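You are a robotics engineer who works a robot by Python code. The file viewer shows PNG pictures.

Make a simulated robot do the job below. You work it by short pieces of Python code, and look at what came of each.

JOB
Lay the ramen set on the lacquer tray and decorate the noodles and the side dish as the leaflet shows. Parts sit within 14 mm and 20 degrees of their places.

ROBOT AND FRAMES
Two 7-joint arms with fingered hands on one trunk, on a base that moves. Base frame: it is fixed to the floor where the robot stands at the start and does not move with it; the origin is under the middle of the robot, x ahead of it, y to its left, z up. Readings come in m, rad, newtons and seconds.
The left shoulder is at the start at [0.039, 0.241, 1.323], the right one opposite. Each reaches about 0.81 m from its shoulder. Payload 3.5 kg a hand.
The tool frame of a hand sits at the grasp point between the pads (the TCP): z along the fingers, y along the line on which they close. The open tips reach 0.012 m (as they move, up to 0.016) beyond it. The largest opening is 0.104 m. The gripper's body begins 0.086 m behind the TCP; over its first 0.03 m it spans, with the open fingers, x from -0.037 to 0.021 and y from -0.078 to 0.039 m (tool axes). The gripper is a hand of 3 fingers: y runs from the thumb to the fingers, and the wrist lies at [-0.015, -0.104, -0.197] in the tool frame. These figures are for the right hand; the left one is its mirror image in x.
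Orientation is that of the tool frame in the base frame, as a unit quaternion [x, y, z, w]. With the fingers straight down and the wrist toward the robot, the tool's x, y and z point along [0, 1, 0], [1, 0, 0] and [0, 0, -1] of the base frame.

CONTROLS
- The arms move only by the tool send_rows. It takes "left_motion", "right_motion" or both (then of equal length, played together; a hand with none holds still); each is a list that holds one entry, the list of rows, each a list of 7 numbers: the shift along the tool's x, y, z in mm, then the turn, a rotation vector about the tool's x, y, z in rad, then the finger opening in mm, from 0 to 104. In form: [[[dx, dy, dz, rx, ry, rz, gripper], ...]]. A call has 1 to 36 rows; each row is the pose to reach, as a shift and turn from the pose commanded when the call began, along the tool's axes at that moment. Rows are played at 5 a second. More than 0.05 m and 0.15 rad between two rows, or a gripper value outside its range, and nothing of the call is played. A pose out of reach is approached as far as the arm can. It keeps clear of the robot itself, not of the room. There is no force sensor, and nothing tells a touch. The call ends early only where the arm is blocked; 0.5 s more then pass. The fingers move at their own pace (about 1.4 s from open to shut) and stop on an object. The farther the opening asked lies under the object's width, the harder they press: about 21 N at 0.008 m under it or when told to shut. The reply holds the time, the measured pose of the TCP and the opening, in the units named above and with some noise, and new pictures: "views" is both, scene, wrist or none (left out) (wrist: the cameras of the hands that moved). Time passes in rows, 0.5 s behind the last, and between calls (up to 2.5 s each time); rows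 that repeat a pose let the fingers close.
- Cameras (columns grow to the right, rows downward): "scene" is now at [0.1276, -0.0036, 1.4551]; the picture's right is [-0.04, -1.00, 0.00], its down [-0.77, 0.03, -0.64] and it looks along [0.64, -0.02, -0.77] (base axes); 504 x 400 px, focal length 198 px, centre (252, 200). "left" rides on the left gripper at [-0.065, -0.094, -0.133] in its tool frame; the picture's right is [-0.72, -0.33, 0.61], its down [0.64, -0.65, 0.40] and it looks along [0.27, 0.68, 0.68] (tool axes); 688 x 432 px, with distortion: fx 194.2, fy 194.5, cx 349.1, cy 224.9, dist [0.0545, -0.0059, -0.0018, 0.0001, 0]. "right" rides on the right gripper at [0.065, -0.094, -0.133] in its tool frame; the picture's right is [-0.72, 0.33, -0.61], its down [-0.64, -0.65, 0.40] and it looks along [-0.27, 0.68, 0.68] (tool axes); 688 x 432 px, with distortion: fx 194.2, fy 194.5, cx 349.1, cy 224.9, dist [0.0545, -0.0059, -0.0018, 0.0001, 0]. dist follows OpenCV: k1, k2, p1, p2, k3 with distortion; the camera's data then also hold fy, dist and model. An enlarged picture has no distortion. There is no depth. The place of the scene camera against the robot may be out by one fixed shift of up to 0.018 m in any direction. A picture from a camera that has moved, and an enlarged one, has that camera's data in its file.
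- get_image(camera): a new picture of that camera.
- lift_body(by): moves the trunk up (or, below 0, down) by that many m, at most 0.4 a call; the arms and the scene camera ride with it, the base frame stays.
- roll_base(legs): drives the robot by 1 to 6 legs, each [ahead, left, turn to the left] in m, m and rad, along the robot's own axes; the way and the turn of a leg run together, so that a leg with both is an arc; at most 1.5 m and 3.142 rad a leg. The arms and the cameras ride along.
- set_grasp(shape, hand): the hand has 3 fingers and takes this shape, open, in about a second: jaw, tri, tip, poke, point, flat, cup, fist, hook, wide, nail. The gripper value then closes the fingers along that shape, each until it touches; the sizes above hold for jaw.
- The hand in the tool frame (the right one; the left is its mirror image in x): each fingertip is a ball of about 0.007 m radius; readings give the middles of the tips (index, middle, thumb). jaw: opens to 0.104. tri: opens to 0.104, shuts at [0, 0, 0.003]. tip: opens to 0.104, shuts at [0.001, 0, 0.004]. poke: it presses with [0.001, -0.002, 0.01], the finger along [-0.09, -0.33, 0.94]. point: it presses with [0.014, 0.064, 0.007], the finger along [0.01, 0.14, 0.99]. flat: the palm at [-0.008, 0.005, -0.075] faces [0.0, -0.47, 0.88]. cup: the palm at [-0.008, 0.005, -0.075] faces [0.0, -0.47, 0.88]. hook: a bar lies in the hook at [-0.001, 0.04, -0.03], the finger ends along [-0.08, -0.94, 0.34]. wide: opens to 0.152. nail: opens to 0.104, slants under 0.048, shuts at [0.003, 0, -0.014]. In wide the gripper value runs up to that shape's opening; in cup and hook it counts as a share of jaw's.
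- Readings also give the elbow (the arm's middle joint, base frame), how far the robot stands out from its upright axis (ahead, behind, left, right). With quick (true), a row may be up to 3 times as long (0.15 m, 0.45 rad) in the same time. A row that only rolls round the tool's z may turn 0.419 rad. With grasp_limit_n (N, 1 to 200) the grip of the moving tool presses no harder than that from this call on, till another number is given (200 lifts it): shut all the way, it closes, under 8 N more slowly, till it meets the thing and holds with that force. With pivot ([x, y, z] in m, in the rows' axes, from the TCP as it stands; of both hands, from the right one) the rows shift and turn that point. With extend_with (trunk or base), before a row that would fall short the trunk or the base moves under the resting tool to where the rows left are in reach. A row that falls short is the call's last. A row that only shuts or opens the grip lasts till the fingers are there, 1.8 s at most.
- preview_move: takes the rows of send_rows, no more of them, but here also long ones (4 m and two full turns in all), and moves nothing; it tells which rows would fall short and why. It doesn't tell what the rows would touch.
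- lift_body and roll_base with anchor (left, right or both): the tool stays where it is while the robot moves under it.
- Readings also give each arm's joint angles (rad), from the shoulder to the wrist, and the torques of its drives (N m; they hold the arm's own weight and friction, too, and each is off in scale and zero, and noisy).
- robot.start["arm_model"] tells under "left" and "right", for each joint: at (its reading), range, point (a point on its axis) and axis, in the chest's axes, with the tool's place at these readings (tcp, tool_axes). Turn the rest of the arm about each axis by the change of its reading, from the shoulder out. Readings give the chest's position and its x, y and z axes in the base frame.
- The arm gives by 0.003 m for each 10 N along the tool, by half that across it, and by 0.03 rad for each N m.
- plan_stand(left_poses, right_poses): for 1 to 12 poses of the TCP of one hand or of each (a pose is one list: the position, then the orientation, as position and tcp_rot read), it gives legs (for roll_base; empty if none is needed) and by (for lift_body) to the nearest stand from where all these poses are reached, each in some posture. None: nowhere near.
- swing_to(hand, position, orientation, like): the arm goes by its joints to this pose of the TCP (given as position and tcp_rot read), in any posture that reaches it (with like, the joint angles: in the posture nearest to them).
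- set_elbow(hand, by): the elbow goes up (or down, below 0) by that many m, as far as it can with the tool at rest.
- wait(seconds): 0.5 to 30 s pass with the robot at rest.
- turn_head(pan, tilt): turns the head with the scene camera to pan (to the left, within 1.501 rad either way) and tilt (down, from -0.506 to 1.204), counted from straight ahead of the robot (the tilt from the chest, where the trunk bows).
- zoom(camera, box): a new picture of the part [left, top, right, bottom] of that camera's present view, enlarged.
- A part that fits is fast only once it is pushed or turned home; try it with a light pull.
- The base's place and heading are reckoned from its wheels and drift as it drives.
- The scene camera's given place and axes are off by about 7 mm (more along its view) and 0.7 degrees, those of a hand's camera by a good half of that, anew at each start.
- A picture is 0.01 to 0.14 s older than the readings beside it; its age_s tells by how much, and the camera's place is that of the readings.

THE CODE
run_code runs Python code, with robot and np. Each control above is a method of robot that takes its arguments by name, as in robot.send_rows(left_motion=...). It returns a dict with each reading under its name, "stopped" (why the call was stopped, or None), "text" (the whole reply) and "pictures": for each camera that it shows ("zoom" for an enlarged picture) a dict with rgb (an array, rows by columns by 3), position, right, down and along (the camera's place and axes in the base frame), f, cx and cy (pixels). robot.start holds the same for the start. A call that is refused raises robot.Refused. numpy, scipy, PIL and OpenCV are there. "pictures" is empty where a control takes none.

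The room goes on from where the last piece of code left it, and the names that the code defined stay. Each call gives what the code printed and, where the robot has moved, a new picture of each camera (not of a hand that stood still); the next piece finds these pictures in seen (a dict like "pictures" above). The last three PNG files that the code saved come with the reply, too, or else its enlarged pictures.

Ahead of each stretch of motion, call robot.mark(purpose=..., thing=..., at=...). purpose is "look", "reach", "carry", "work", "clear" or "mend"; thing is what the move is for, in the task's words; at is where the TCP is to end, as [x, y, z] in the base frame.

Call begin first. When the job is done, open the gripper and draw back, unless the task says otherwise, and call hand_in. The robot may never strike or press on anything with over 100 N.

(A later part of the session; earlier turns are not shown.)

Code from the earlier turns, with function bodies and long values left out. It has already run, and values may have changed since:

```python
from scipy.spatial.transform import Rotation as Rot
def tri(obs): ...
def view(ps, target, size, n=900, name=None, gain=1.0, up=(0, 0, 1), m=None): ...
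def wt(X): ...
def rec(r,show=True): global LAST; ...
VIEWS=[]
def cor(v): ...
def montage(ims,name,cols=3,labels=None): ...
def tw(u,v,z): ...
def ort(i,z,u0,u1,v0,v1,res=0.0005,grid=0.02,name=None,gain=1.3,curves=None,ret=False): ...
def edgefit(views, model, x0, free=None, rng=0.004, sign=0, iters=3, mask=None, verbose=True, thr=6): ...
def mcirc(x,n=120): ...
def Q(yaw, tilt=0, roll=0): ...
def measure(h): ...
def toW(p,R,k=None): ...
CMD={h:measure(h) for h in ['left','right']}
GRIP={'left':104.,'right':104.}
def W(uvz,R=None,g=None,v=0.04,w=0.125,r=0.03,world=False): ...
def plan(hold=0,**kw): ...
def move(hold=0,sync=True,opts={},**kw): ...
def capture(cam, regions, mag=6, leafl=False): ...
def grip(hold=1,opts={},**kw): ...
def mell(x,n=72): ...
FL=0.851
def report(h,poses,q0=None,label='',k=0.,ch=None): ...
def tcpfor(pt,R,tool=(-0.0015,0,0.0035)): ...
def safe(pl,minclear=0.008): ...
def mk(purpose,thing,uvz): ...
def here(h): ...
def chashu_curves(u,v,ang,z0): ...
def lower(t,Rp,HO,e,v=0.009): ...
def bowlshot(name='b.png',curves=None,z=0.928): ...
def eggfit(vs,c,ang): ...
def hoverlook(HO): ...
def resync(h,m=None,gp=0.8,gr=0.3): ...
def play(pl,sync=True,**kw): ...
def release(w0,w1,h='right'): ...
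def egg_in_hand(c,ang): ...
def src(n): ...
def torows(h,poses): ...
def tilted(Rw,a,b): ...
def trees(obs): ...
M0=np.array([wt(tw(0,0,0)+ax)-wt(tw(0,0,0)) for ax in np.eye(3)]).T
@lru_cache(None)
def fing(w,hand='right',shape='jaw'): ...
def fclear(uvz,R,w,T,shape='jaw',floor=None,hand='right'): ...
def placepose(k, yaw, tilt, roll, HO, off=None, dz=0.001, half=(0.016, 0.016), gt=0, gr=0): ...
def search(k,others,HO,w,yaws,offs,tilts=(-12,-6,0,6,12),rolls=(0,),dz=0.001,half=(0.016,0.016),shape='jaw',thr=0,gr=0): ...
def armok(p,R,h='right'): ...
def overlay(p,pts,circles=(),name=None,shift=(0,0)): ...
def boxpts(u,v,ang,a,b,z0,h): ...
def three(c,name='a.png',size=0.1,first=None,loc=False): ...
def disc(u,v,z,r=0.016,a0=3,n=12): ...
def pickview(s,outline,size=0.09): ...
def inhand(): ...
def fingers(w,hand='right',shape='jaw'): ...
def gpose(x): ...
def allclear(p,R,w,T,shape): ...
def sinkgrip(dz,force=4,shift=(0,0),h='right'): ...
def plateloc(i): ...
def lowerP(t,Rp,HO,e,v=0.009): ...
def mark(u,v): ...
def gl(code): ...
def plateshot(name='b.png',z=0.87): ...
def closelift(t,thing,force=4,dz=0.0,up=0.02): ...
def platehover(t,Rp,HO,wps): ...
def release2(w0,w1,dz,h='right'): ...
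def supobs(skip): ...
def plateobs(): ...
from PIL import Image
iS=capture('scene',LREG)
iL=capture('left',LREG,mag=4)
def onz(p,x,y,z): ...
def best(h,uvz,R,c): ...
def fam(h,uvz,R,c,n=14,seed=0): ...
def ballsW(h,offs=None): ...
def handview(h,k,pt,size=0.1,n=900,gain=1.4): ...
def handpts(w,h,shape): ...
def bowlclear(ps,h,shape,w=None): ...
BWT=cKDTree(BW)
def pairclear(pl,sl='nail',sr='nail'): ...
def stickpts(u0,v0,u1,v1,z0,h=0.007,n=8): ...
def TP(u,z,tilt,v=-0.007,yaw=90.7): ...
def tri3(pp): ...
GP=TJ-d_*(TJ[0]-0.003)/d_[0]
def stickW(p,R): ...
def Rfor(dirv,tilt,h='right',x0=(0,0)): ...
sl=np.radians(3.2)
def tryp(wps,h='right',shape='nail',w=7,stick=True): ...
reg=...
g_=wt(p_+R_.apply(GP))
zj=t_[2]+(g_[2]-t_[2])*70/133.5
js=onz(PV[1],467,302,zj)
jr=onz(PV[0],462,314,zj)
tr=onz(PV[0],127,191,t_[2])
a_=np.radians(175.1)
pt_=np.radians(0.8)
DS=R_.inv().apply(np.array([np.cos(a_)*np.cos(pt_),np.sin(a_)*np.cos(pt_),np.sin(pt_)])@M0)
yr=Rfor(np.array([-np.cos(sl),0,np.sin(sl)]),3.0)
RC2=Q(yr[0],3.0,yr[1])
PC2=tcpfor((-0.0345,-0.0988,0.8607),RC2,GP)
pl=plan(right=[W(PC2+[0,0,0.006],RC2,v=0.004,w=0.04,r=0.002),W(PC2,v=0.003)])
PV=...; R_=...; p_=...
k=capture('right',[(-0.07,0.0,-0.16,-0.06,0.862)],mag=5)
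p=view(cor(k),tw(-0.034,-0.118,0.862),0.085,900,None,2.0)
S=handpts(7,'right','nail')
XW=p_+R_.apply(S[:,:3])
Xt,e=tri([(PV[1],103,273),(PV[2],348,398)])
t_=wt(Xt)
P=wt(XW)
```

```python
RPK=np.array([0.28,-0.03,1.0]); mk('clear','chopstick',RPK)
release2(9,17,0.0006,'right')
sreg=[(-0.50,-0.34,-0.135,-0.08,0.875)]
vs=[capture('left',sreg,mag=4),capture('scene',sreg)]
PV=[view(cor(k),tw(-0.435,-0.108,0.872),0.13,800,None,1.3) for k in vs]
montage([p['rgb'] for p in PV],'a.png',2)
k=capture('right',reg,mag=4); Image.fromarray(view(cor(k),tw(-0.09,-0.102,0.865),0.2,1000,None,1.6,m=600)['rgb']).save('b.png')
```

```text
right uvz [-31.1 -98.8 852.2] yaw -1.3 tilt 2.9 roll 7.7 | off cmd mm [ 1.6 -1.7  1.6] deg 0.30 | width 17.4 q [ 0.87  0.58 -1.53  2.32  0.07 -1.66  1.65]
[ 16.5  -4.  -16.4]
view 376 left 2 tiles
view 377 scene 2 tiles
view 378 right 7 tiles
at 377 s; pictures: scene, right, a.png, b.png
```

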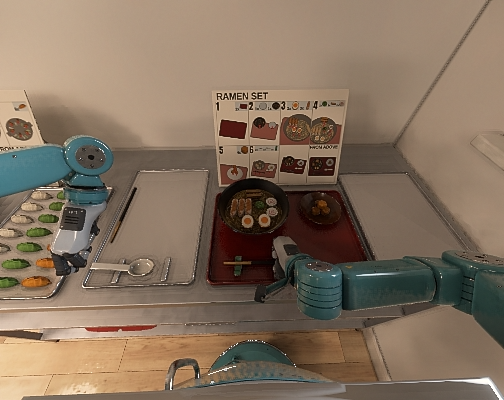

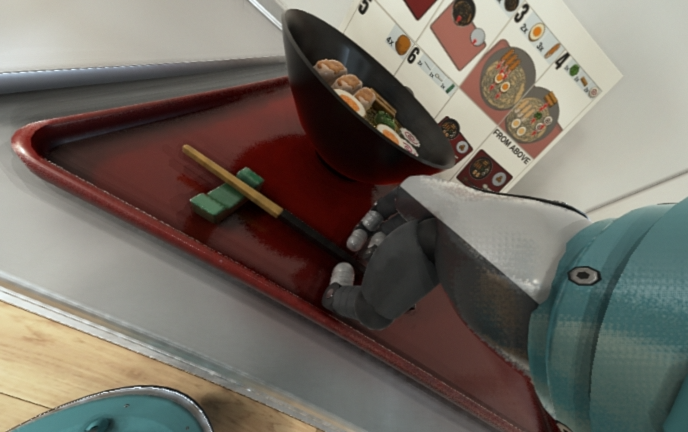

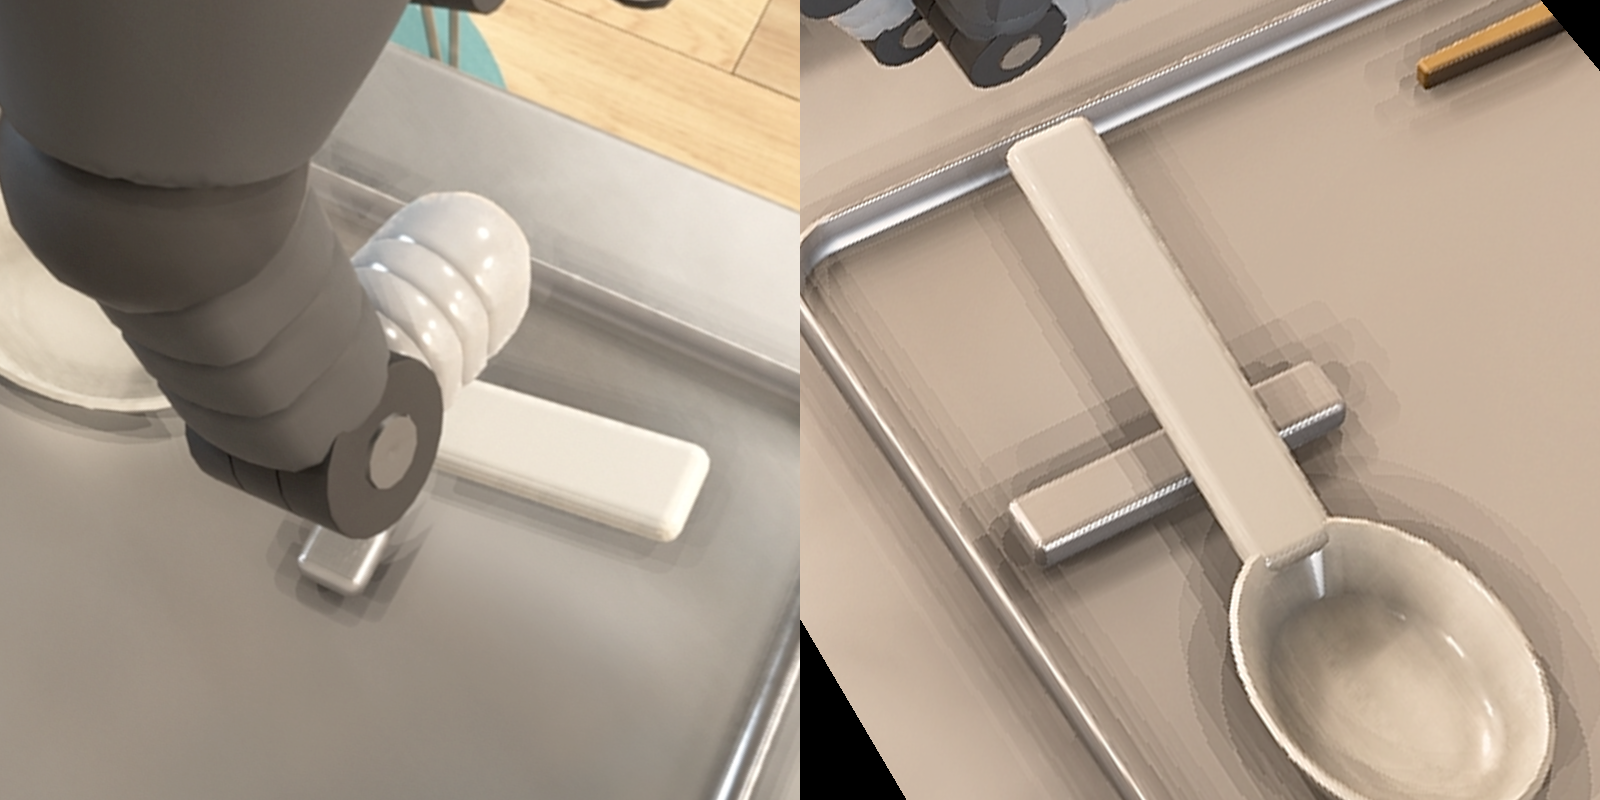

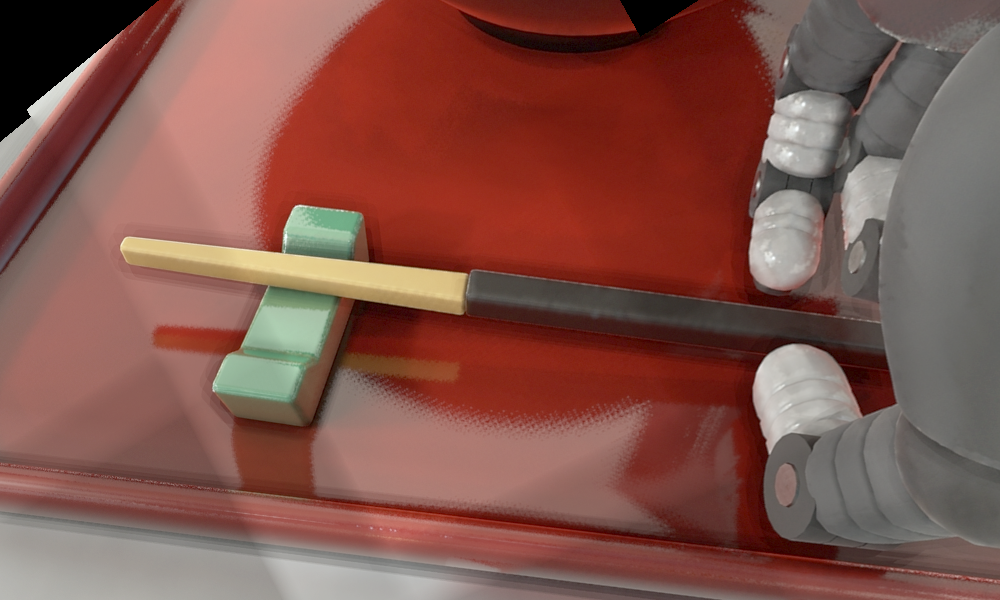

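```python
for nm_,a,b in [('near',(699,447),(211,151)),('far',(664,520),(284,119))]:
    X,e=tri([(PV[0],*a),(PV[1],*b)]); print(nm_,wt(X).round(4),e)
# fit the handle as a sloping strip in all views that show it
def mhandle(x,n=24):
    v0,ang,z0,slope,hw=x; P=[];N=[]
    for s in np.linspace(0.006,0.072,n):
        for sg in (1,-1): P.append([-0.406-s,v0+s*ang+sg*hw,z0+s*slope]); N.append([0,sg,0])
    return np.array(P),np.array(N,float)
hx=edgefit([iS,iL,377,376,361,357],mhandle,[-0.1076,0.0,0.864,0.29,0.008],rng=0.0025,thr=5)
print(np.degrees(np.arctan(hx[3])))
P,N=mhandle(hx); P=[tw(*p) for p in P]
ims=[overlay(view(cor(k),tw(-0.435,-0.108,0.872),0.11,600,None,1.2),P) for k in (376,377,357)]
montage(ims,'a.png',3)
```

```text
near [-0.4824 -0.1151  0.89  ] [0.0013, 0.0013]
far [-0.4822 -0.1016  0.8908] [0.0011, 0.0011]
[-0.1078 -0.0135  0.8651  0.2986  0.0081] [48, 7, 48, 22, 43, 8] med res mm 0.09
16.628144134409744
at 377 s; pictures: a.png
```

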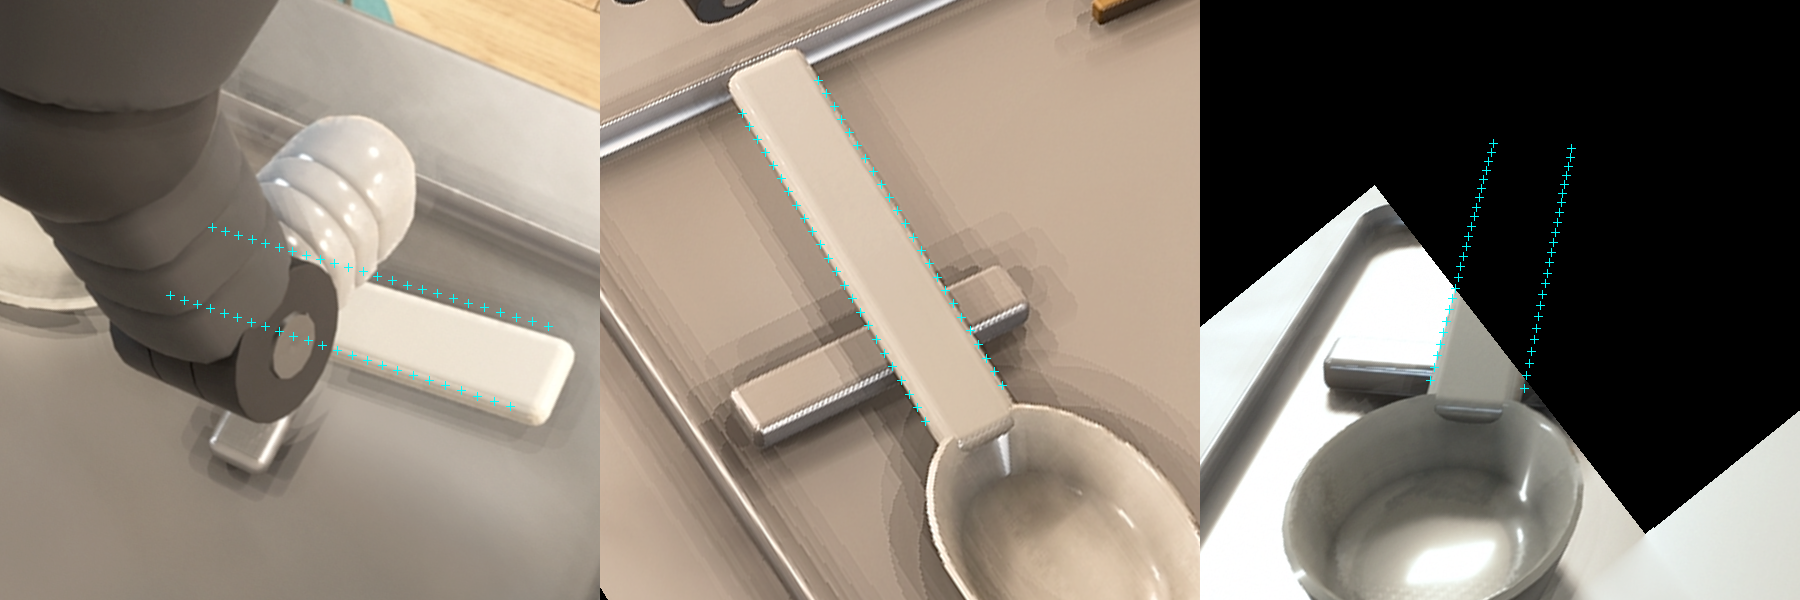

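```python
RSP=Q(-179.2,0,-16.6); SG=np.array([-0.4325,-0.1082,0.8651+0.2986*0.0265]); SPT=(0.0,0.0,0.0045)
PSP=tcpfor(SG,RSP,SPT); print(PSP)
mk('reach','spoon',PSP)
rec(robot.set_grasp(shape='jaw',hand='left'),False); GRIP['left']=104; resync('left')
p0=wt(toW(*CMD['right'])[0]); ax=-RSP.apply([0,0,1])@M0.T
pl=plan(right=[W(p0+[0.001,0,0.034],v=0.012,r=0.012),W((0.06,-0.085,0.905),Q(32,2,3),24,v=0.032,r=0.04),W((0.20,-0.05,0.96),Q(62),v=0.04,r=0.05),W(RPK,Q(76),v=0.035)],
        left=[W(PSP+ax*0.055,RSP,40,v=0.02,r=0.01),W(PSP+ax*0.022,RSP,31,v=0.012)])
print(bowlclear(pl['right'],'right','nail'))
if safe(pl):
    r=play(pl); print(r['stopped'],np.array(r['left_fingertips'])*1000,r['left_joint torques'],r['left_elbow'],r['right_elbow'])
    vs=[capture('left',sreg,mag=4),capture('scene',sreg),capture('right',sreg,mag=6)]
    p_,R_=toW(*measure('left')); f=np.array(r['left_fingertips'])+[0,0,0.003]; Bt=[p_+R_.apply(a) for a in f]; print(wt(np.array(Bt)).round(4))
    P,N=mhandle(hx,12); P=[tw(*p) for p in P]
    PV=[view(cor(k),tw(-0.43,-0.108,0.88),0.11,600,None,1.2) for k in vs]
    montage([overlay(p,P,[(b,.007) for b in Bt]) for p in PV],'a.png',3)
```

```text
[-0.4312 -0.1082  0.8773]
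[  9.   6.   2.   2.   6.  14.  23.  33.  53.  78. 105. 133. 163. 192. 223. 238.]
right      n=16 clear 0.038 table8 | margin 0.04 j4 | err 0.000 | end [ 1.46  1.42 -1.36  1.72  2.11 -1.24 -1.13] elbow [ 0.44 -0.32  1.2 ]
left       n=16 clear 0.077 table8 | margin 0.03 j6 | err 0.000 | end [ 1.51  0.88 -1.77  1.78  1.76 -1.86 -2.1 ] elbow [-0.55 -0.18  1.17]
right uvz [280.1 -31.2 999.3] yaw 76.1 tilt 0.3 roll -0.2 | off cmd mm [ 0.1 -1.2 -0.7] deg 0.39 | width 23.7 q [ 1.4   1.42 -1.29  1.73  2.1  -1.24 -1.13]
left uvz [-426.2 -105.2  900.1] yaw -178.9 tilt 0.1 roll -16.7 | off cmd mm [-1.3  2.9  1.7] deg 0.33 | width 32.4 q [ 1.65  0.86 -1.95  1.78  1.83 -1.77 -2.13]
None [[ -6.   22.9   3.8]
 [ 11.1  23.3   4.1]
 [  0.  -23.8   2.6]] [10.78, 1.41, 5.17, 0.07, 0.26, -0.55, -0.05] [0.342, 0.3742, 1.1924] [0.4221, -0.6239, 1.1995]
view 379 left 4 tiles
view 380 scene 2 tiles
view 381 right 1 tiles
[[-0.4335 -0.1283  0.8954]
 [-0.4172 -0.1284  0.8902]
 [-0.4283 -0.0815  0.8947]]
at 382 s; pictures: scene, right, left, a.png
```

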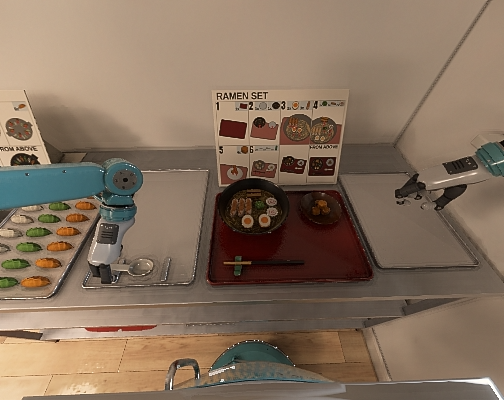

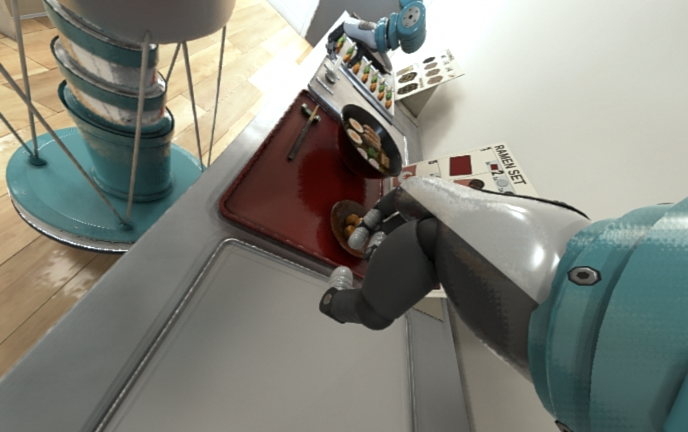

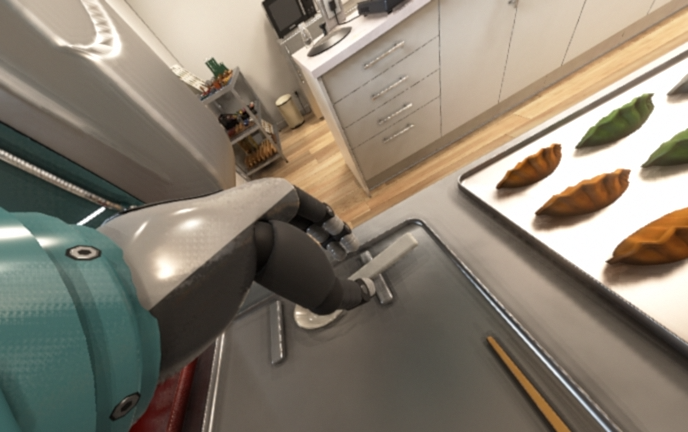

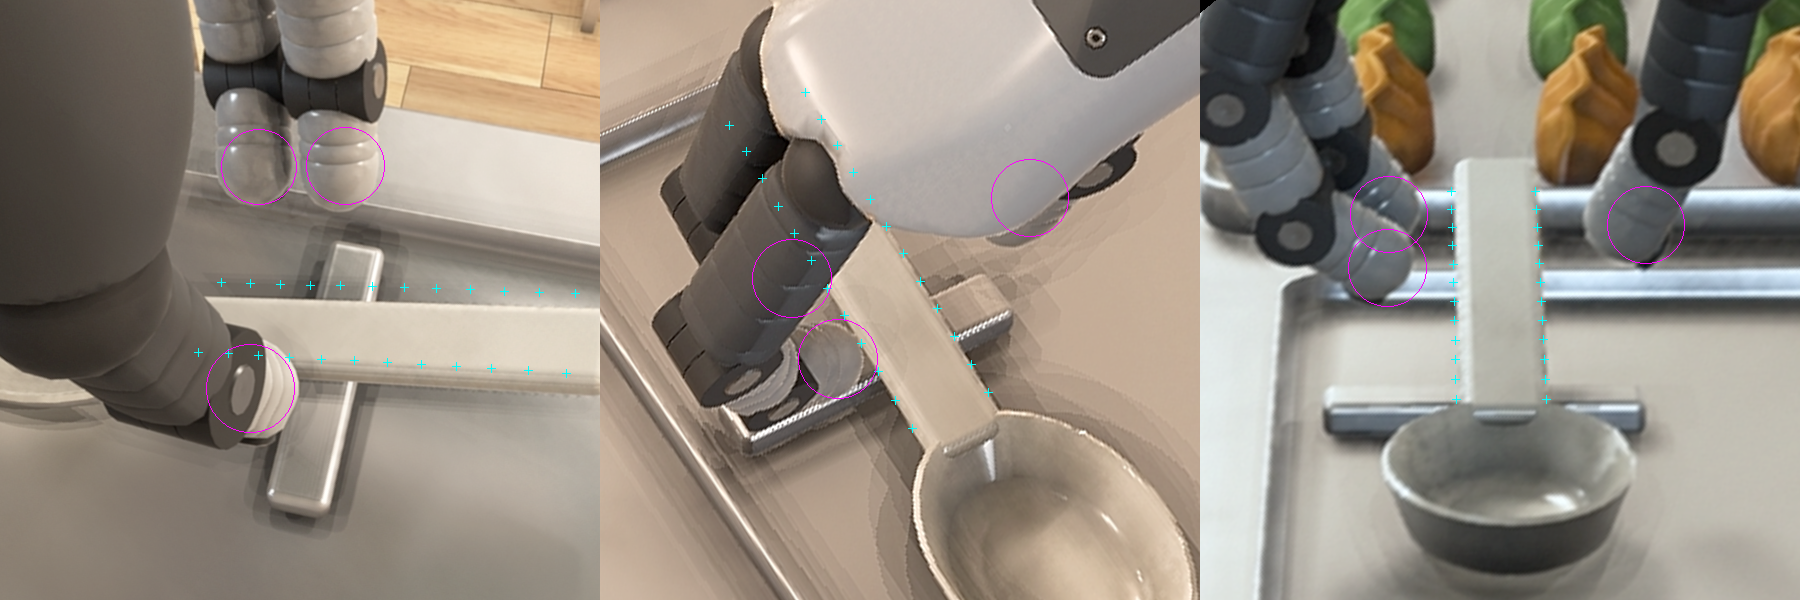

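```python
k=capture('scene',[(-0.2,0.06,-0.15,0.15,0.86),(-0.2,0.02,-0.07,0.15,0.94)])
for kk in (k,): edgefit([kk],mcirc,[-0.0865,0.0355,0.939,0.099],free=[0,1,3],rng=0.002)
old=[i for i in range(300,332) if VIEWS[i]['cam']=='scene' and len(VIEWS[i]['tiles'])>=3]; print(old)
for kk in old[-2:]: edgefit([kk],mcirc,[-0.0865,0.0355,0.939,0.099],free=[0,1,3],rng=0.002)
ort(k,0.865,-0.2,0.06,-0.15,-0.07,res=0.0002,grid=0.01,name='a.png',gain=1.7);
ort(k,0.925,-0.2,0.03,-0.08,0.15,res=0.0003,grid=0.02,name='b.png',gain=1.7);
```

```text
view 382 scene 6 tiles
[-0.0862  0.0352  0.939   0.0988] [119] med res mm 0.08
[]
at 382 s; pictures: a.png, b.png
```

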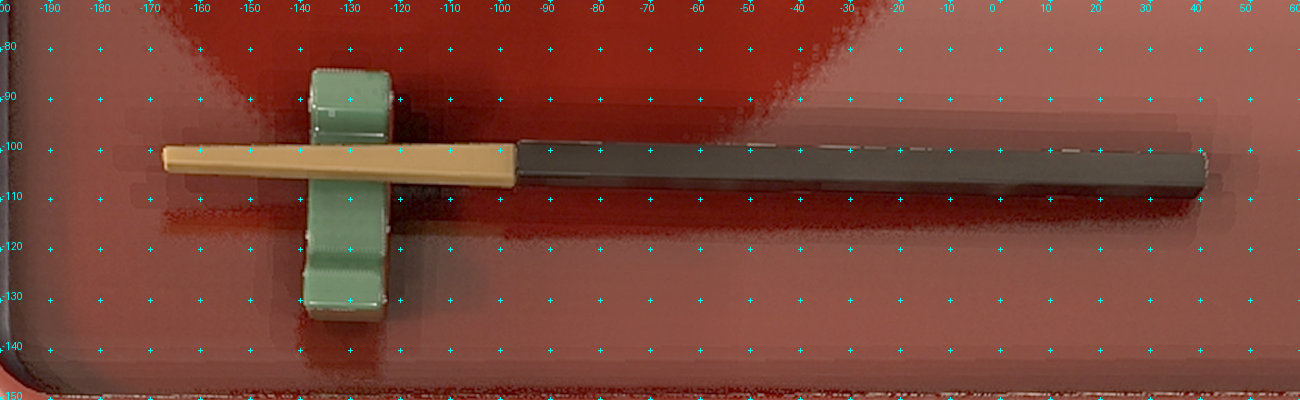

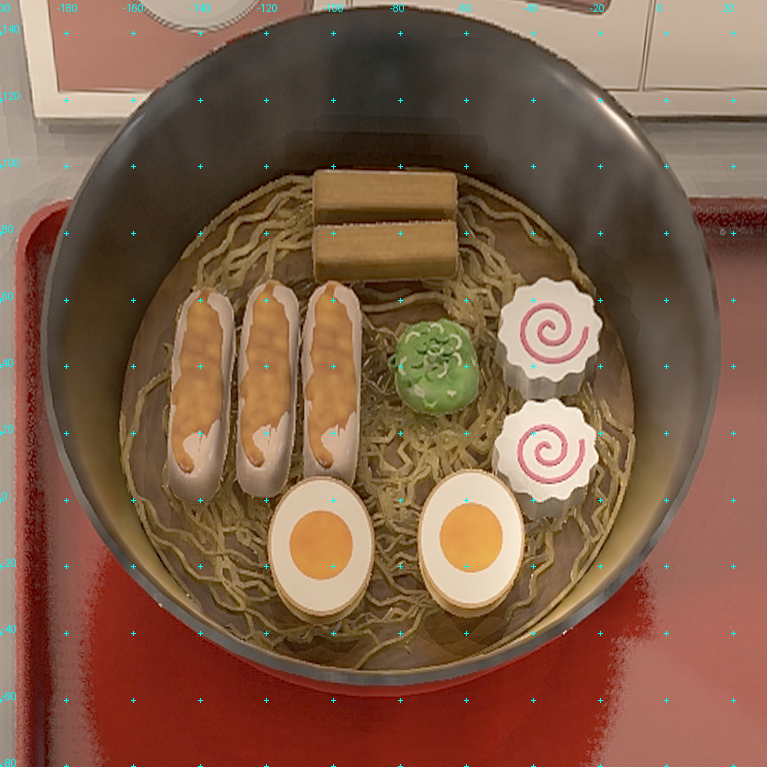

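```python
PSP=np.array([-0.4312,-0.1055,0.8770]); mk('reach','spoon',PSP)
r=move(sync=False,left=[W(PSP,RSP,29,v=0.007)]); print(r['stopped'],r['left_joint torques'])
p_,R_=toW(*measure('left')); print(wt(p_),(R_.inv().apply(tw(*SG)-p_)*1000).round(1))
k=capture('right',sreg,mag=6); a=view(cor(k),tw(-0.43,-0.108,0.875),0.08,600,None,1.2)['rgb']
o=R_.inv().apply(tw(*SG)-p_)
if 0.002<o[2]<0.0062:
    r=grip(1,opts=dict(grasp_limit_n=8),left=0); print(np.array(r['left_fingertips'])*1000,r['left_joint torques'])
vs=[capture('left',sreg,mag=4),capture('right',sreg,mag=6)]
PV=[view(cor(k),tw(-0.43,-0.108,0.875),0.08,600,None,1.2) for k in vs]
montage([a,PV[1]['rgb'],PV[0]['rgb']],'a.png',3)
```

```text
left uvz [-431.7 -106.1  876.9] yaw -178.9 tilt 0.0 roll -16.6 | off cmd mm [-0.5 -0.6 -0.1] deg 0.28 | width 30.5 q [ 1.6   0.85 -1.96  1.74  1.79 -1.74 -2.15]
None [11.7, 1.78, 5.28, 0.47, 0.31, -0.71, -0.06]
[-0.4317 -0.1061  0.8769] [0.3 2.  4. ]
view 383 right 1 tiles
left uvz [-430.5 -106.3  876.7] yaw -179.0 tilt 0.0 roll -16.6 | off cmd mm [ 0.7 -0.8 -0.3] deg 0.17 | width 15.0 q [ 1.61  0.85 -1.96  1.74  1.79 -1.74 -2.15]
[[ -6.4  11.2   2.9]
 [ 10.9  12.    2.4]
 [ -0.2 -16.1   2.8]] [10.96, 1.06, 5.05, 0.04, 0.29, -0.61, -0.05]
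view 384 left 4 tiles
view 385 right 1 tiles
at 384 s; pictures: scene, left, a.png
```

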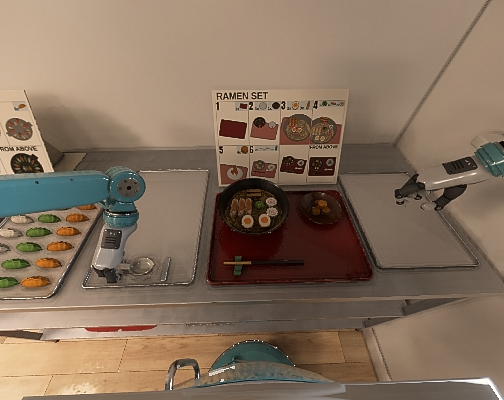

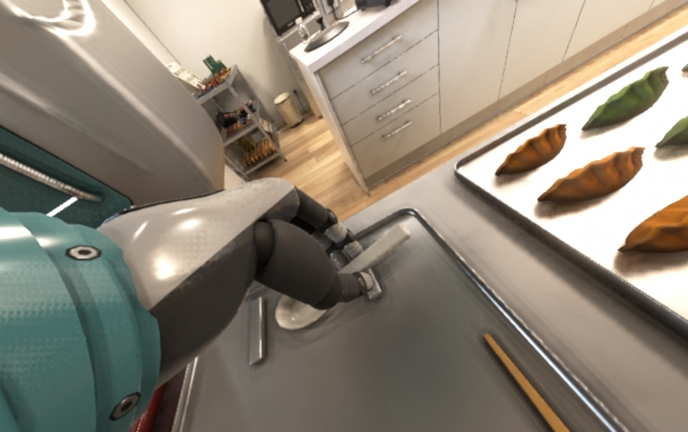

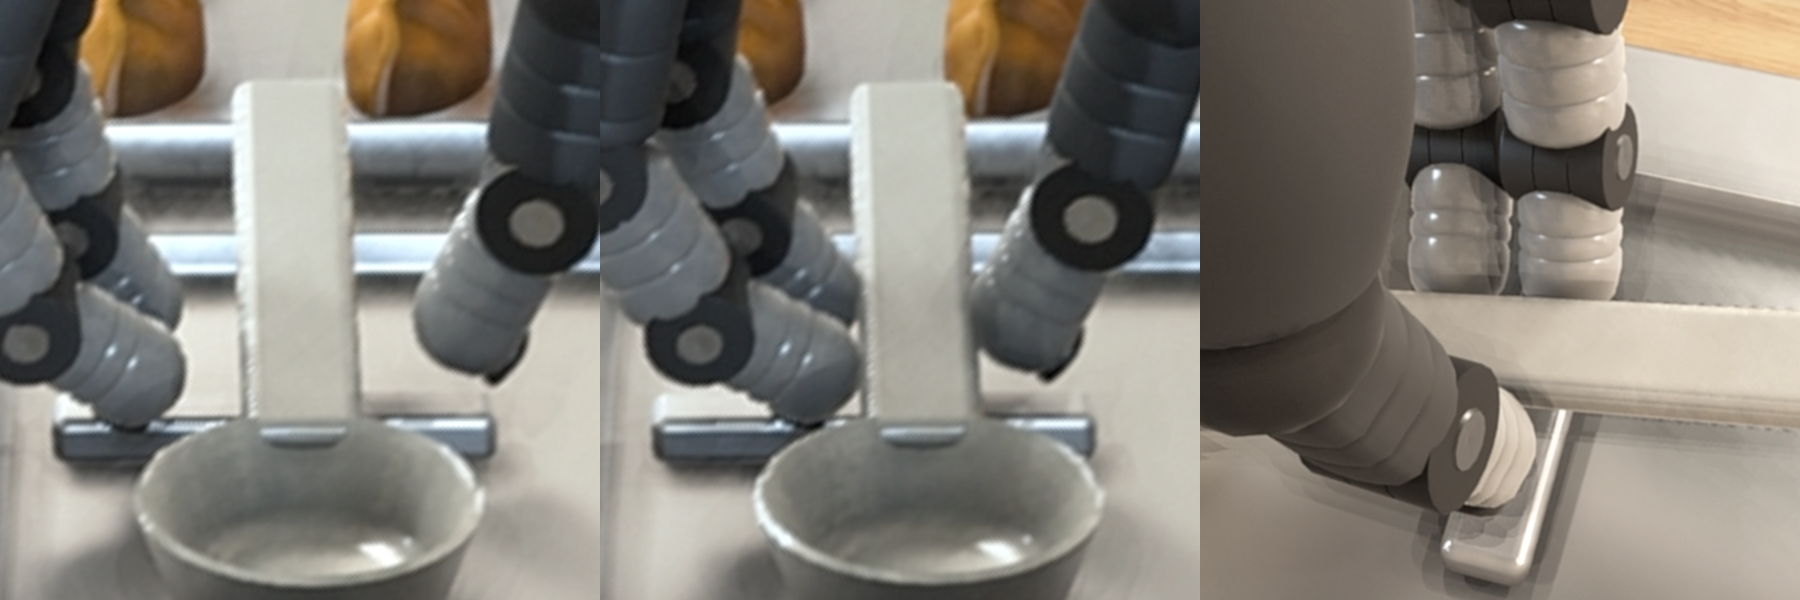

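```python
kb=capture('scene',sreg); sp2=edgefit([kb,vs[1]],mell,[-0.3781,-0.1045,0.8651,0.0321,0.0221,0.0133],free=[0,1,5],rng=0.003,mask=lambda i,P:P[:,0]>-0.398)
hx2=edgefit([vs[1]],mhandle,hx+[0.002,0,0,0,0],free=[0,1],rng=0.0025,thr=4); hx1=edgefit([381],mhandle,hx,free=[0,1],rng=0.0025,thr=4)
p_,R_=toW(*measure('left'))
Ps=np.r_[mell(sp2,36)[0],mell([sp2[0],sp2[1],FL,0.02,0.013,sp2[5]],24)[0],mhandle(hx+(hx2-hx1),12)[0],[[-0.485,-0.1145,0.889],[-0.485,-0.0985,0.889]]]
SPC=R_.inv().apply(tw(*Ps.T)-p_); HO=R_.inv().apply(tw(sp2[0],sp2[1],FL)-p_); print(HO*1000)
vsb=vs; PSD=np.array([0.124,-0.05,0.879]); mk('carry','spoon',PSD)
p0=wt(toW(*CMD['left'])[0])
r=move(sync=False,left=[W(p0+[0.002,0,0.027],v=0.009)]); print(np.array(r['left_fingertips'])*1000,r['left_joint torques'])
sreg2=[(-0.50,-0.34,-0.135,-0.08,0.895)]
vs=[capture('left',sreg2,mag=4),capture('right',sreg2,mag=6)]
montage([handview('left',vsb[0],(0,0,0.005),0.17,600,1.1)['rgb'],handview('left',vs[0],(0,0,0.005),0.17,600,1.1)['rgb'],view(cor(vs[1]),tw(-0.43,-0.108,0.895),0.1,600,None,1.2)['rgb']],'a.png',3)
```

```text
view 386 scene 2 tiles
[-0.3803 -0.1046  0.8651  0.0321  0.0221  0.0062] [48, 49] med res mm 0.36
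[-0.1055 -0.0146  0.8651  0.2986  0.0081] [47] med res mm 0.3
[-0.1071 -0.0191  0.8651  0.2986  0.0081] [48] med res mm 0.17
[55.4325 -0.8092 10.2344]
left uvz [-428.4 -106.5  904.1] yaw -179.0 tilt -0.0 roll -16.6 | off cmd mm [ 0.8 -1.   0.1] deg 0.25 | width 12.1 q [ 1.65  0.88 -1.93  1.78  1.83 -1.79 -2.13]
[[ -6.3  11.4   3.5]
 [ 11.1  12.    4. ]
 [  0.7 -15.3   2.5]] [11.42, 1.16, 5.34, -0.01, 0.39, -0.65, -0.03]
view 387 left 4 tiles
view 388 right 1 tiles
at 386 s; pictures: scene, left, a.png
```

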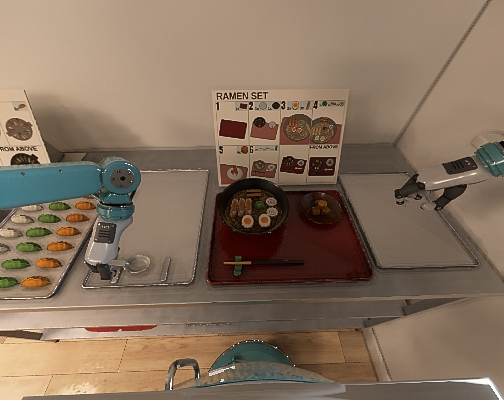

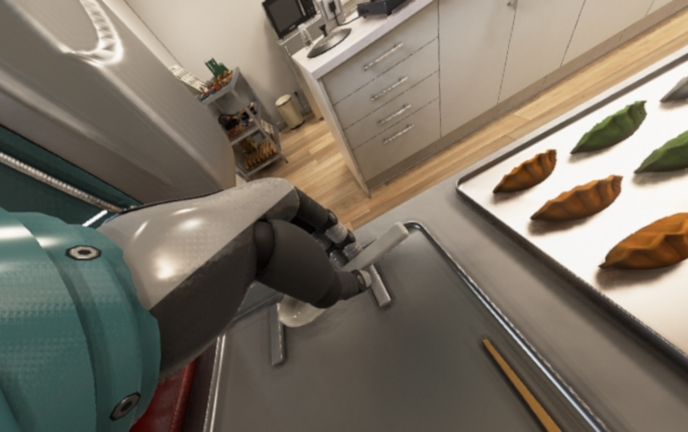

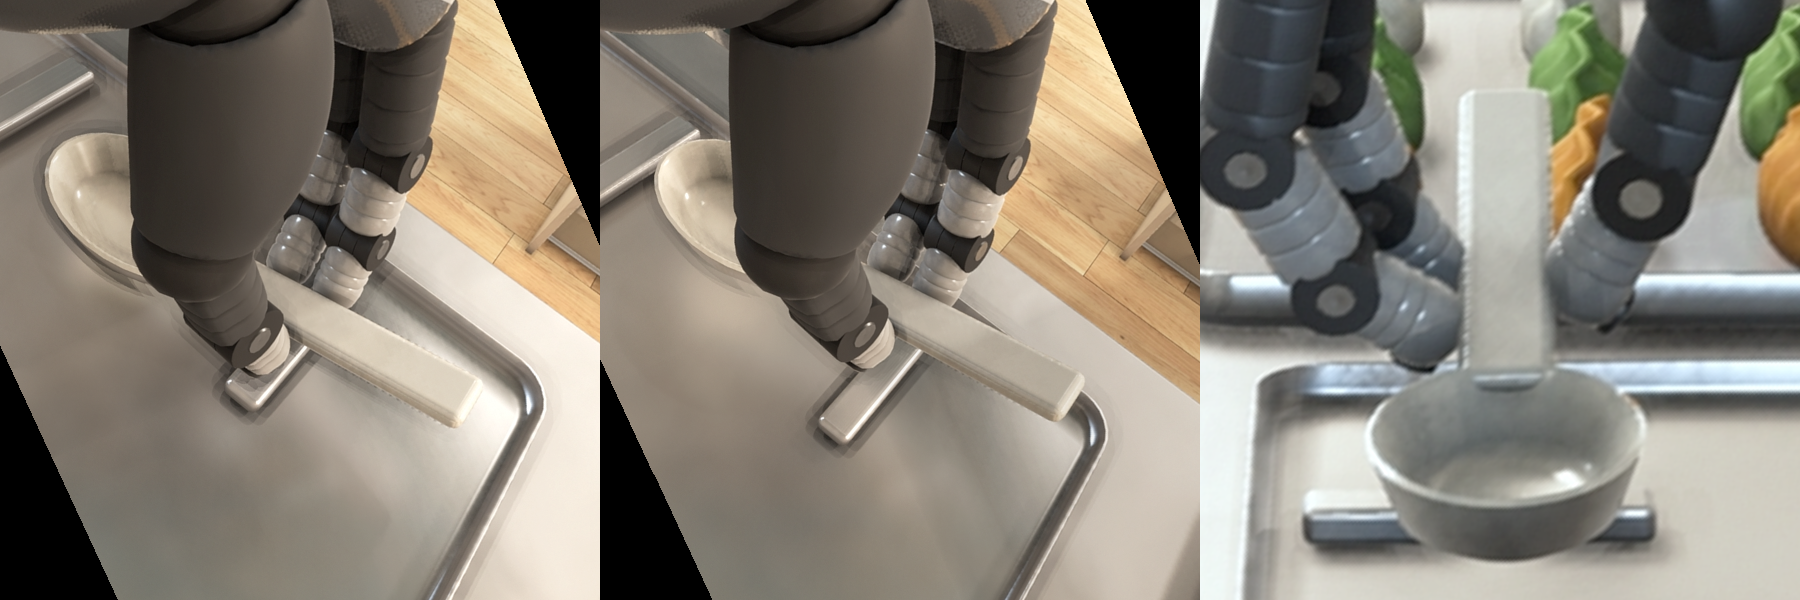

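```python
def spoonW(p,R): return wt(p+R.apply(SPC))
def trys(wps):
    pl=plan(left=wps); ps=pl['left']
    print('hand-bowl',bowlclear(ps,'left','jaw',16).min(),'spoon-bowl',min(int(1000*BWT.query(spoonW(p,R))[0].min()) for p,R,g in ps),'minz',[int(1000*spoonW(p,R)[:,2].min()) for p,R,g in ps])
    report('left',ps,k=0.); st=int(np.ceil(len(ps)/36))
    print(robot.preview_move(left_motion=[torows('left',ps[::-1][::st][::-1])])['text'].split('\n')[0]); return pl
RSD=Q(1.0,0,-14.0); PSD=tcpfor((0.070,-0.050,0.853),RSD,HO+[0.001,0,0.002]); print(PSD)
tail=[W(PSD+[-0.004,-0.008,0.04],RSD,v=0.03,r=0.015),W(PSD+[0,0,0.012],v=0.012)]
plA=trys([W((-0.40,-0.10,0.93),Q(-165,0,-15),v=0.02,r=0.015),W((-0.25,-0.135,0.935),Q(-95,0,-14),v=0.03,w=0.13,r=0.05),W((-0.08,-0.14,0.935),Q(-45,0,-14),v=0.035,r=0.05),W((0.07,-0.10,0.93),Q(-12,0,-14),v=0.035,r=0.05)]+tail)
plB=trys([W((-0.40,-0.09,0.96),Q(-165,0,-15),v=0.02,r=0.015),W((-0.27,-0.06,0.995),Q(-110,0,-14),v=0.03,w=0.13,r=0.05),W((0.02,-0.05,0.995),Q(-30,0,-14),v=0.035,r=0.05),W((0.11,-0.065,0.96),Q(-5,0,-14),v=0.03,r=0.05)]+tail)
```

```text
[ 0.1218 -0.0483  0.8785]
hand-bowl 30.0 spoon-bowl 13 minz [884, 897, 904, 906, 906, 907, 907, 908, 908, 909, 909, 910, 910, 910, 910, 910, 910, 910, 910, 909, 908, 907, 906, 904, 900, 893, 883, 871, 866]
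           n=29 clear 0.071 table8 | margin 0.10 j2 | err 0.000 | end [ 1.29 -0.3  -1.68  1.41  0.51 -1.46  1.89] elbow [-0.22 -0.13  1.1 ]
every row is in reach
hand-bowl 39.0 spoon-bowl 21 minz [886, 903, 920, 934, 940, 945, 950, 954, 959, 963, 966, 969, 970, 970, 970, 970, 970, 970, 970, 970, 970, 969, 966, 959, 950, 940, 921, 893, 882, 871, 866]
           n=31 clear 0.071 table8 | margin 0.00 j2 | err 0.008 | end [ 1.68 -0.4  -2.03  1.41  0.9  -1.19  2.22] elbow [-0.19 -0.12  1.2 ]
every row is in reach
at 386 s; pictures: scene
```

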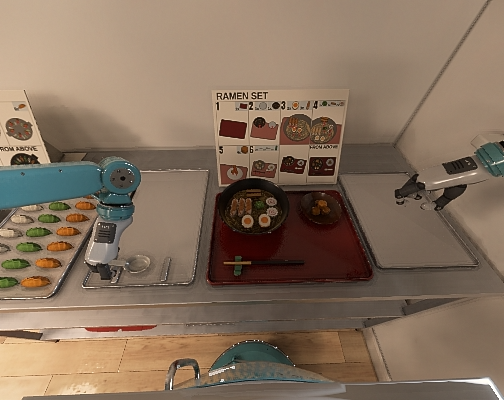

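```python
pl=trys([W((-0.40,-0.10,0.924),Q(-165,0,-15),v=0.02,r=0.015),W((-0.255,-0.137,0.925),Q(-95,0,-14),v=0.03,w=0.13,r=0.05),W((-0.08,-0.142,0.925),Q(-43,0,-14),v=0.033,r=0.05),W((0.07,-0.10,0.923),Q(-12,0,-14),v=0.033,r=0.05)]+tail)
mk('carry','spoon',PSD)
if min(BWT.query(spoonW(p,R))[0].min() for p,R,g in pl['left'])>0.012 and safe(pl):
    r=play(pl); print(r['stopped'],np.array(r['left_fingertips'])*1000,r['left_joint torques'],r['left_elbow'])
    dreg=[(0.03,0.19,-0.08,-0.02,0.882)]
    vs=[capture('left',dreg,mag=4),capture('scene',dreg),capture('right',dreg,mag=5)]
    p_,R_=toW(*measure('left')); SW=spoonW(p_,R_)
    PV=[view(cor(k),tw(0.10,-0.05,0.88),0.17,600,None,1.4) for k in vs]
    montage([overlay(p,[tw(*s) for s in np.r_[SW[:36:2],SW[60:]]]) for p in PV],'a.png',3)
```

```text
hand-bowl 26.0 spoon-bowl 19 minz [883, 893, 898, 899, 899, 899, 899, 900, 900, 900, 900, 900, 900, 900, 900, 900, 900, 900, 900, 900, 900, 899, 899, 898, 896, 893, 883, 871, 866]
           n=29 clear 0.067 bowl8 | margin 0.10 j2 | err 0.000 | end [ 1.25 -0.3  -1.65  1.41  0.47 -1.47  1.86] elbow [-0.22 -0.14  1.09]
every row is in reach
left       n=29 clear 0.067 bowl8 | margin 0.10 j2 | err 0.000 | end [ 1.25 -0.3  -1.65  1.41  0.47 -1.47  1.86] elbow [-0.22 -0.14  1.09]
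left uvz [121.7 -50.  890.7] yaw 0.8 tilt -0.1 roll -14.1 | off cmd mm [-0.1 -1.8  0.2] deg 0.29 | width 12.1 q [ 1.21 -0.3  -1.61  1.41  0.43 -1.49  1.82]
None [[ -6.3  11.4   3.5]
 [ 11.1  12.    4. ]
 [  0.7 -15.3   2.5]] [10.39, -4.06, 5.45, 2.32, -0.68, 0.21, -0.01] [0.4456, 0.058, 1.0832]
view 389 left 4 tiles
view 390 scene 1 tiles
view 391 right 2 tiles
at 392 s; pictures: scene, left, a.png
```

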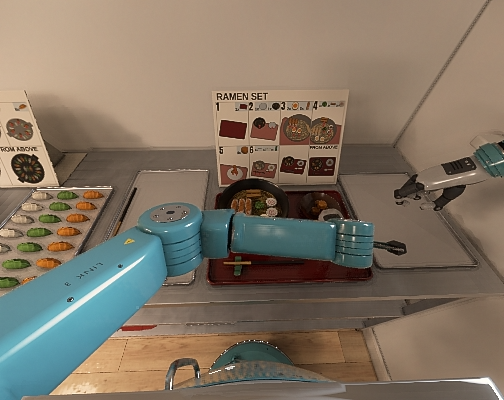

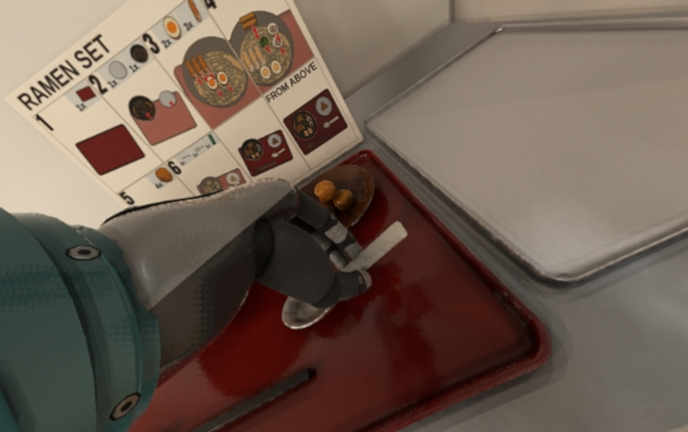

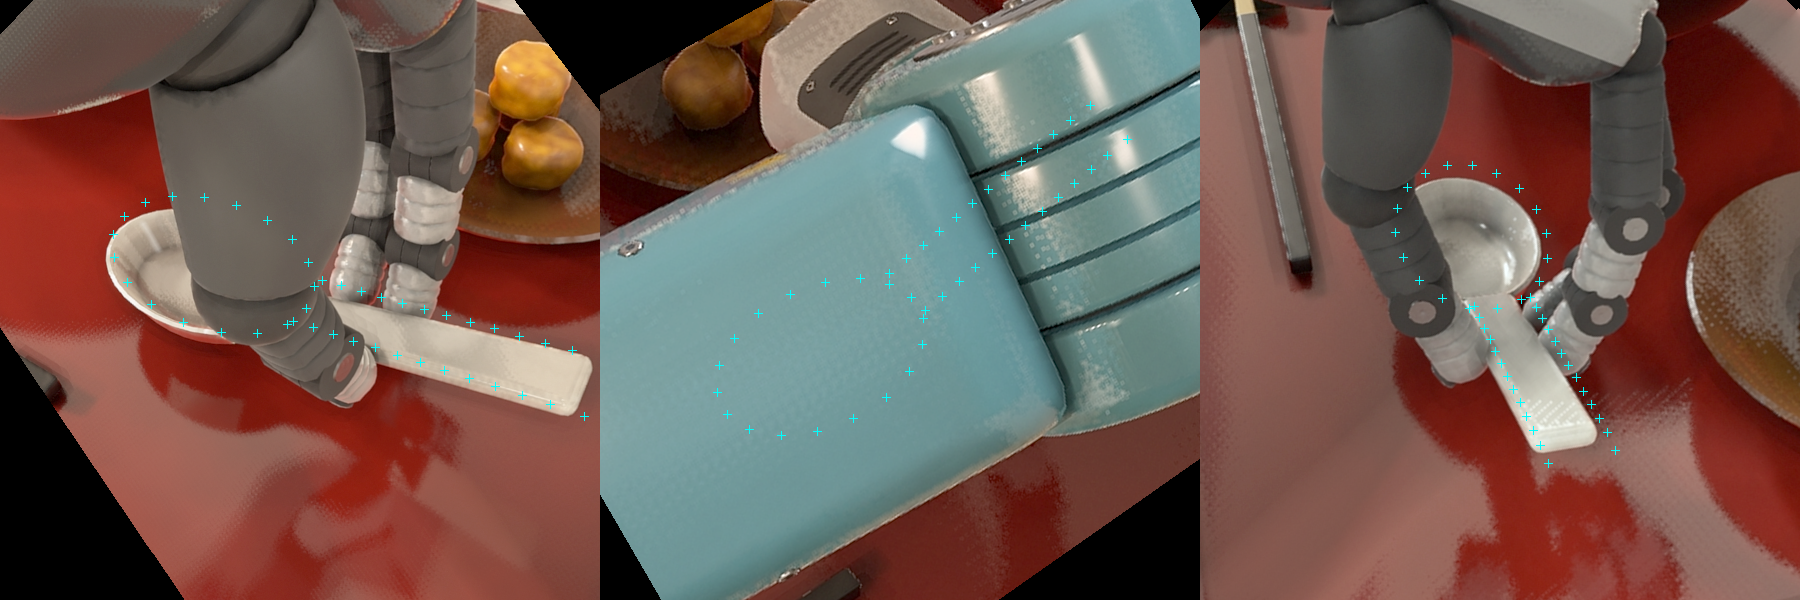

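```python
PV=[view(cor(k),tw(0.10,-0.05,0.88),0.17,900,None,1.4) for k in (vs[0],vs[2])]
def spoonM(x):
    u,v,z,yaw,pit=x; R=Rot.from_euler('zy',[yaw,0])*Rot.from_euler('y',-pit)
    P1,N1=mell([0,0,0.0141,0.0321,0.0221,0],72); s=np.linspace(0.034,0.072,14)
    P2=np.array([[0.028+a,sg*0.0081,0.0141+0.2986*a] for a in s for sg in (1,-1)]); N2=np.array([[0,sg,0] for a in s for sg in (1,-1)],float)
    P3=np.array([[0.1065,b,0.0141+0.2986*0.078] for b in np.linspace(-.005,.005,6)]); N3=np.array([[1.,0,0]]*6)
    return R.apply(np.r_[P1,P2,P3])+[u,v,z],R.apply(np.r_[N1,N2,N3])
t72=np.linspace(0,360,72,endpoint=False)
def msk(i,P): return np.r_[((t72>175)&(t72<290)) if i==vs[0] else ((t72>60)&(t72<200)),np.ones(34,bool)]
sx=edgefit([vs[0],vs[2]],spoonM,[0.070,-0.0545,0.863,0.0,0.03],rng=0.004,mask=msk,iters=4,thr=5); print(np.degrees(sx[3:]))
montage([overlay(p,[tw(*s) for s in spoonM(sx)[0][::2]]) for p in PV],'a.png',2)
Image.open('a.png').resize((1500,750)).save('a.png')
```

```text
[ 0.0688 -0.053   0.8625  0.0038  0.019 ] [56, 61] med res mm 0.23
[0.2193 1.0888]
at 392 s; pictures: a.png
```

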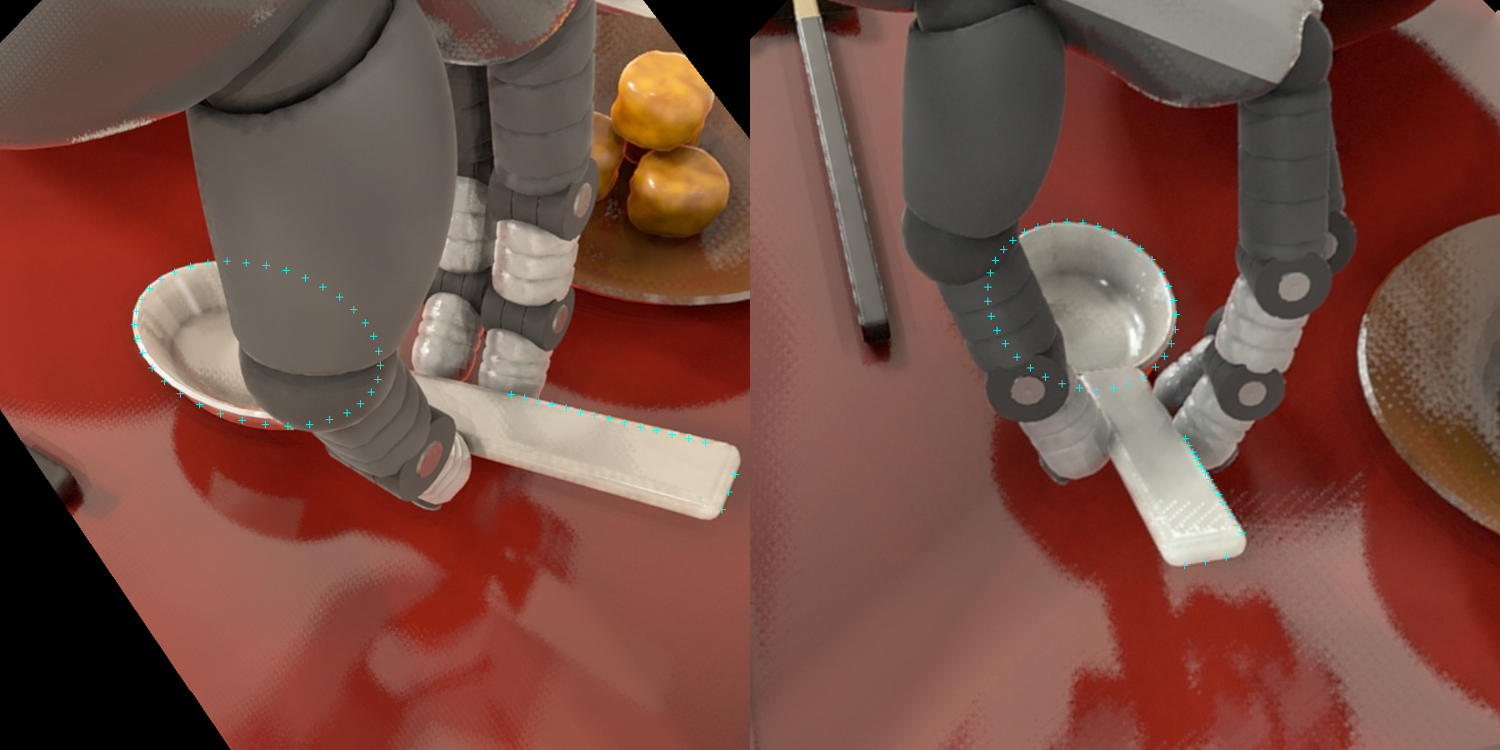

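```python
HO=R_.inv().apply(tw(*sx[:3])-p_); RSD=Q(0.6,0,-13.3); PSD=tcpfor((0.0705,-0.049,0.8528),RSD,HO); print(PSD); mk('carry','spoon',PSD)
pl=plan(left=[W(PSD+[0,0,0.005],RSD,v=0.004,r=0.002),W(PSD,v=0.003)])
if safe(pl):
    r=play(pl,False); print(r['stopped'],np.array(r['left_fingertips'])*1000,r['left_joint torques'])
    dreg=[(0.03,0.19,-0.11,-0.02,0.872)]
    vs=[capture('left',dreg,mag=4),None,capture('right',dreg,mag=5)]
    sx=edgefit([vs[0],vs[2]],spoonM,[0.0705,-0.049,0.8535,0.0,0.01],rng=0.003,mask=msk,iters=4,thr=5); print(np.degrees(sx[3:]))
    PV=[view(cor(k),tw(0.10,-0.05,0.87),0.17,700,None,1.5) for k in (vs[0],vs[2])]
    montage([overlay(p,[tw(*s) for s in spoonM(sx)[0][::3]]) for p in PV],'a.png',2)
```

```text
[ 0.1237 -0.0463  0.8803]
left       n=5 clear 0.061 table8 | margin 0.09 j2 | err 0.000 | end [ 1.2  -0.32 -1.63  1.36  0.42 -1.46  1.81] elbow [-0.21 -0.15  1.08]
left uvz [123.5 -46.3 881. ] yaw 0.9 tilt -0.1 roll -13.6 | off cmd mm [-0.2 -0.   0.8] deg 0.40 | width 12.1 q [ 1.19 -0.31 -1.62  1.36  0.42 -1.46  1.81]
None [[ -6.3  11.4   3.5]
 [ 11.1  12.    4. ]
 [  0.7 -15.3   2.5]] [10.29, -4.08, 5.44, 2.08, -0.61, 0.23, -0.04]
view 392 left 5 tiles
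view 393 right 2 tiles
[ 0.0702 -0.0488  0.8535  0.0044 -0.0089] [53, 60] med res mm 0.21
[ 0.254  -0.5108]
at 393 s; pictures: scene, left, a.png
```

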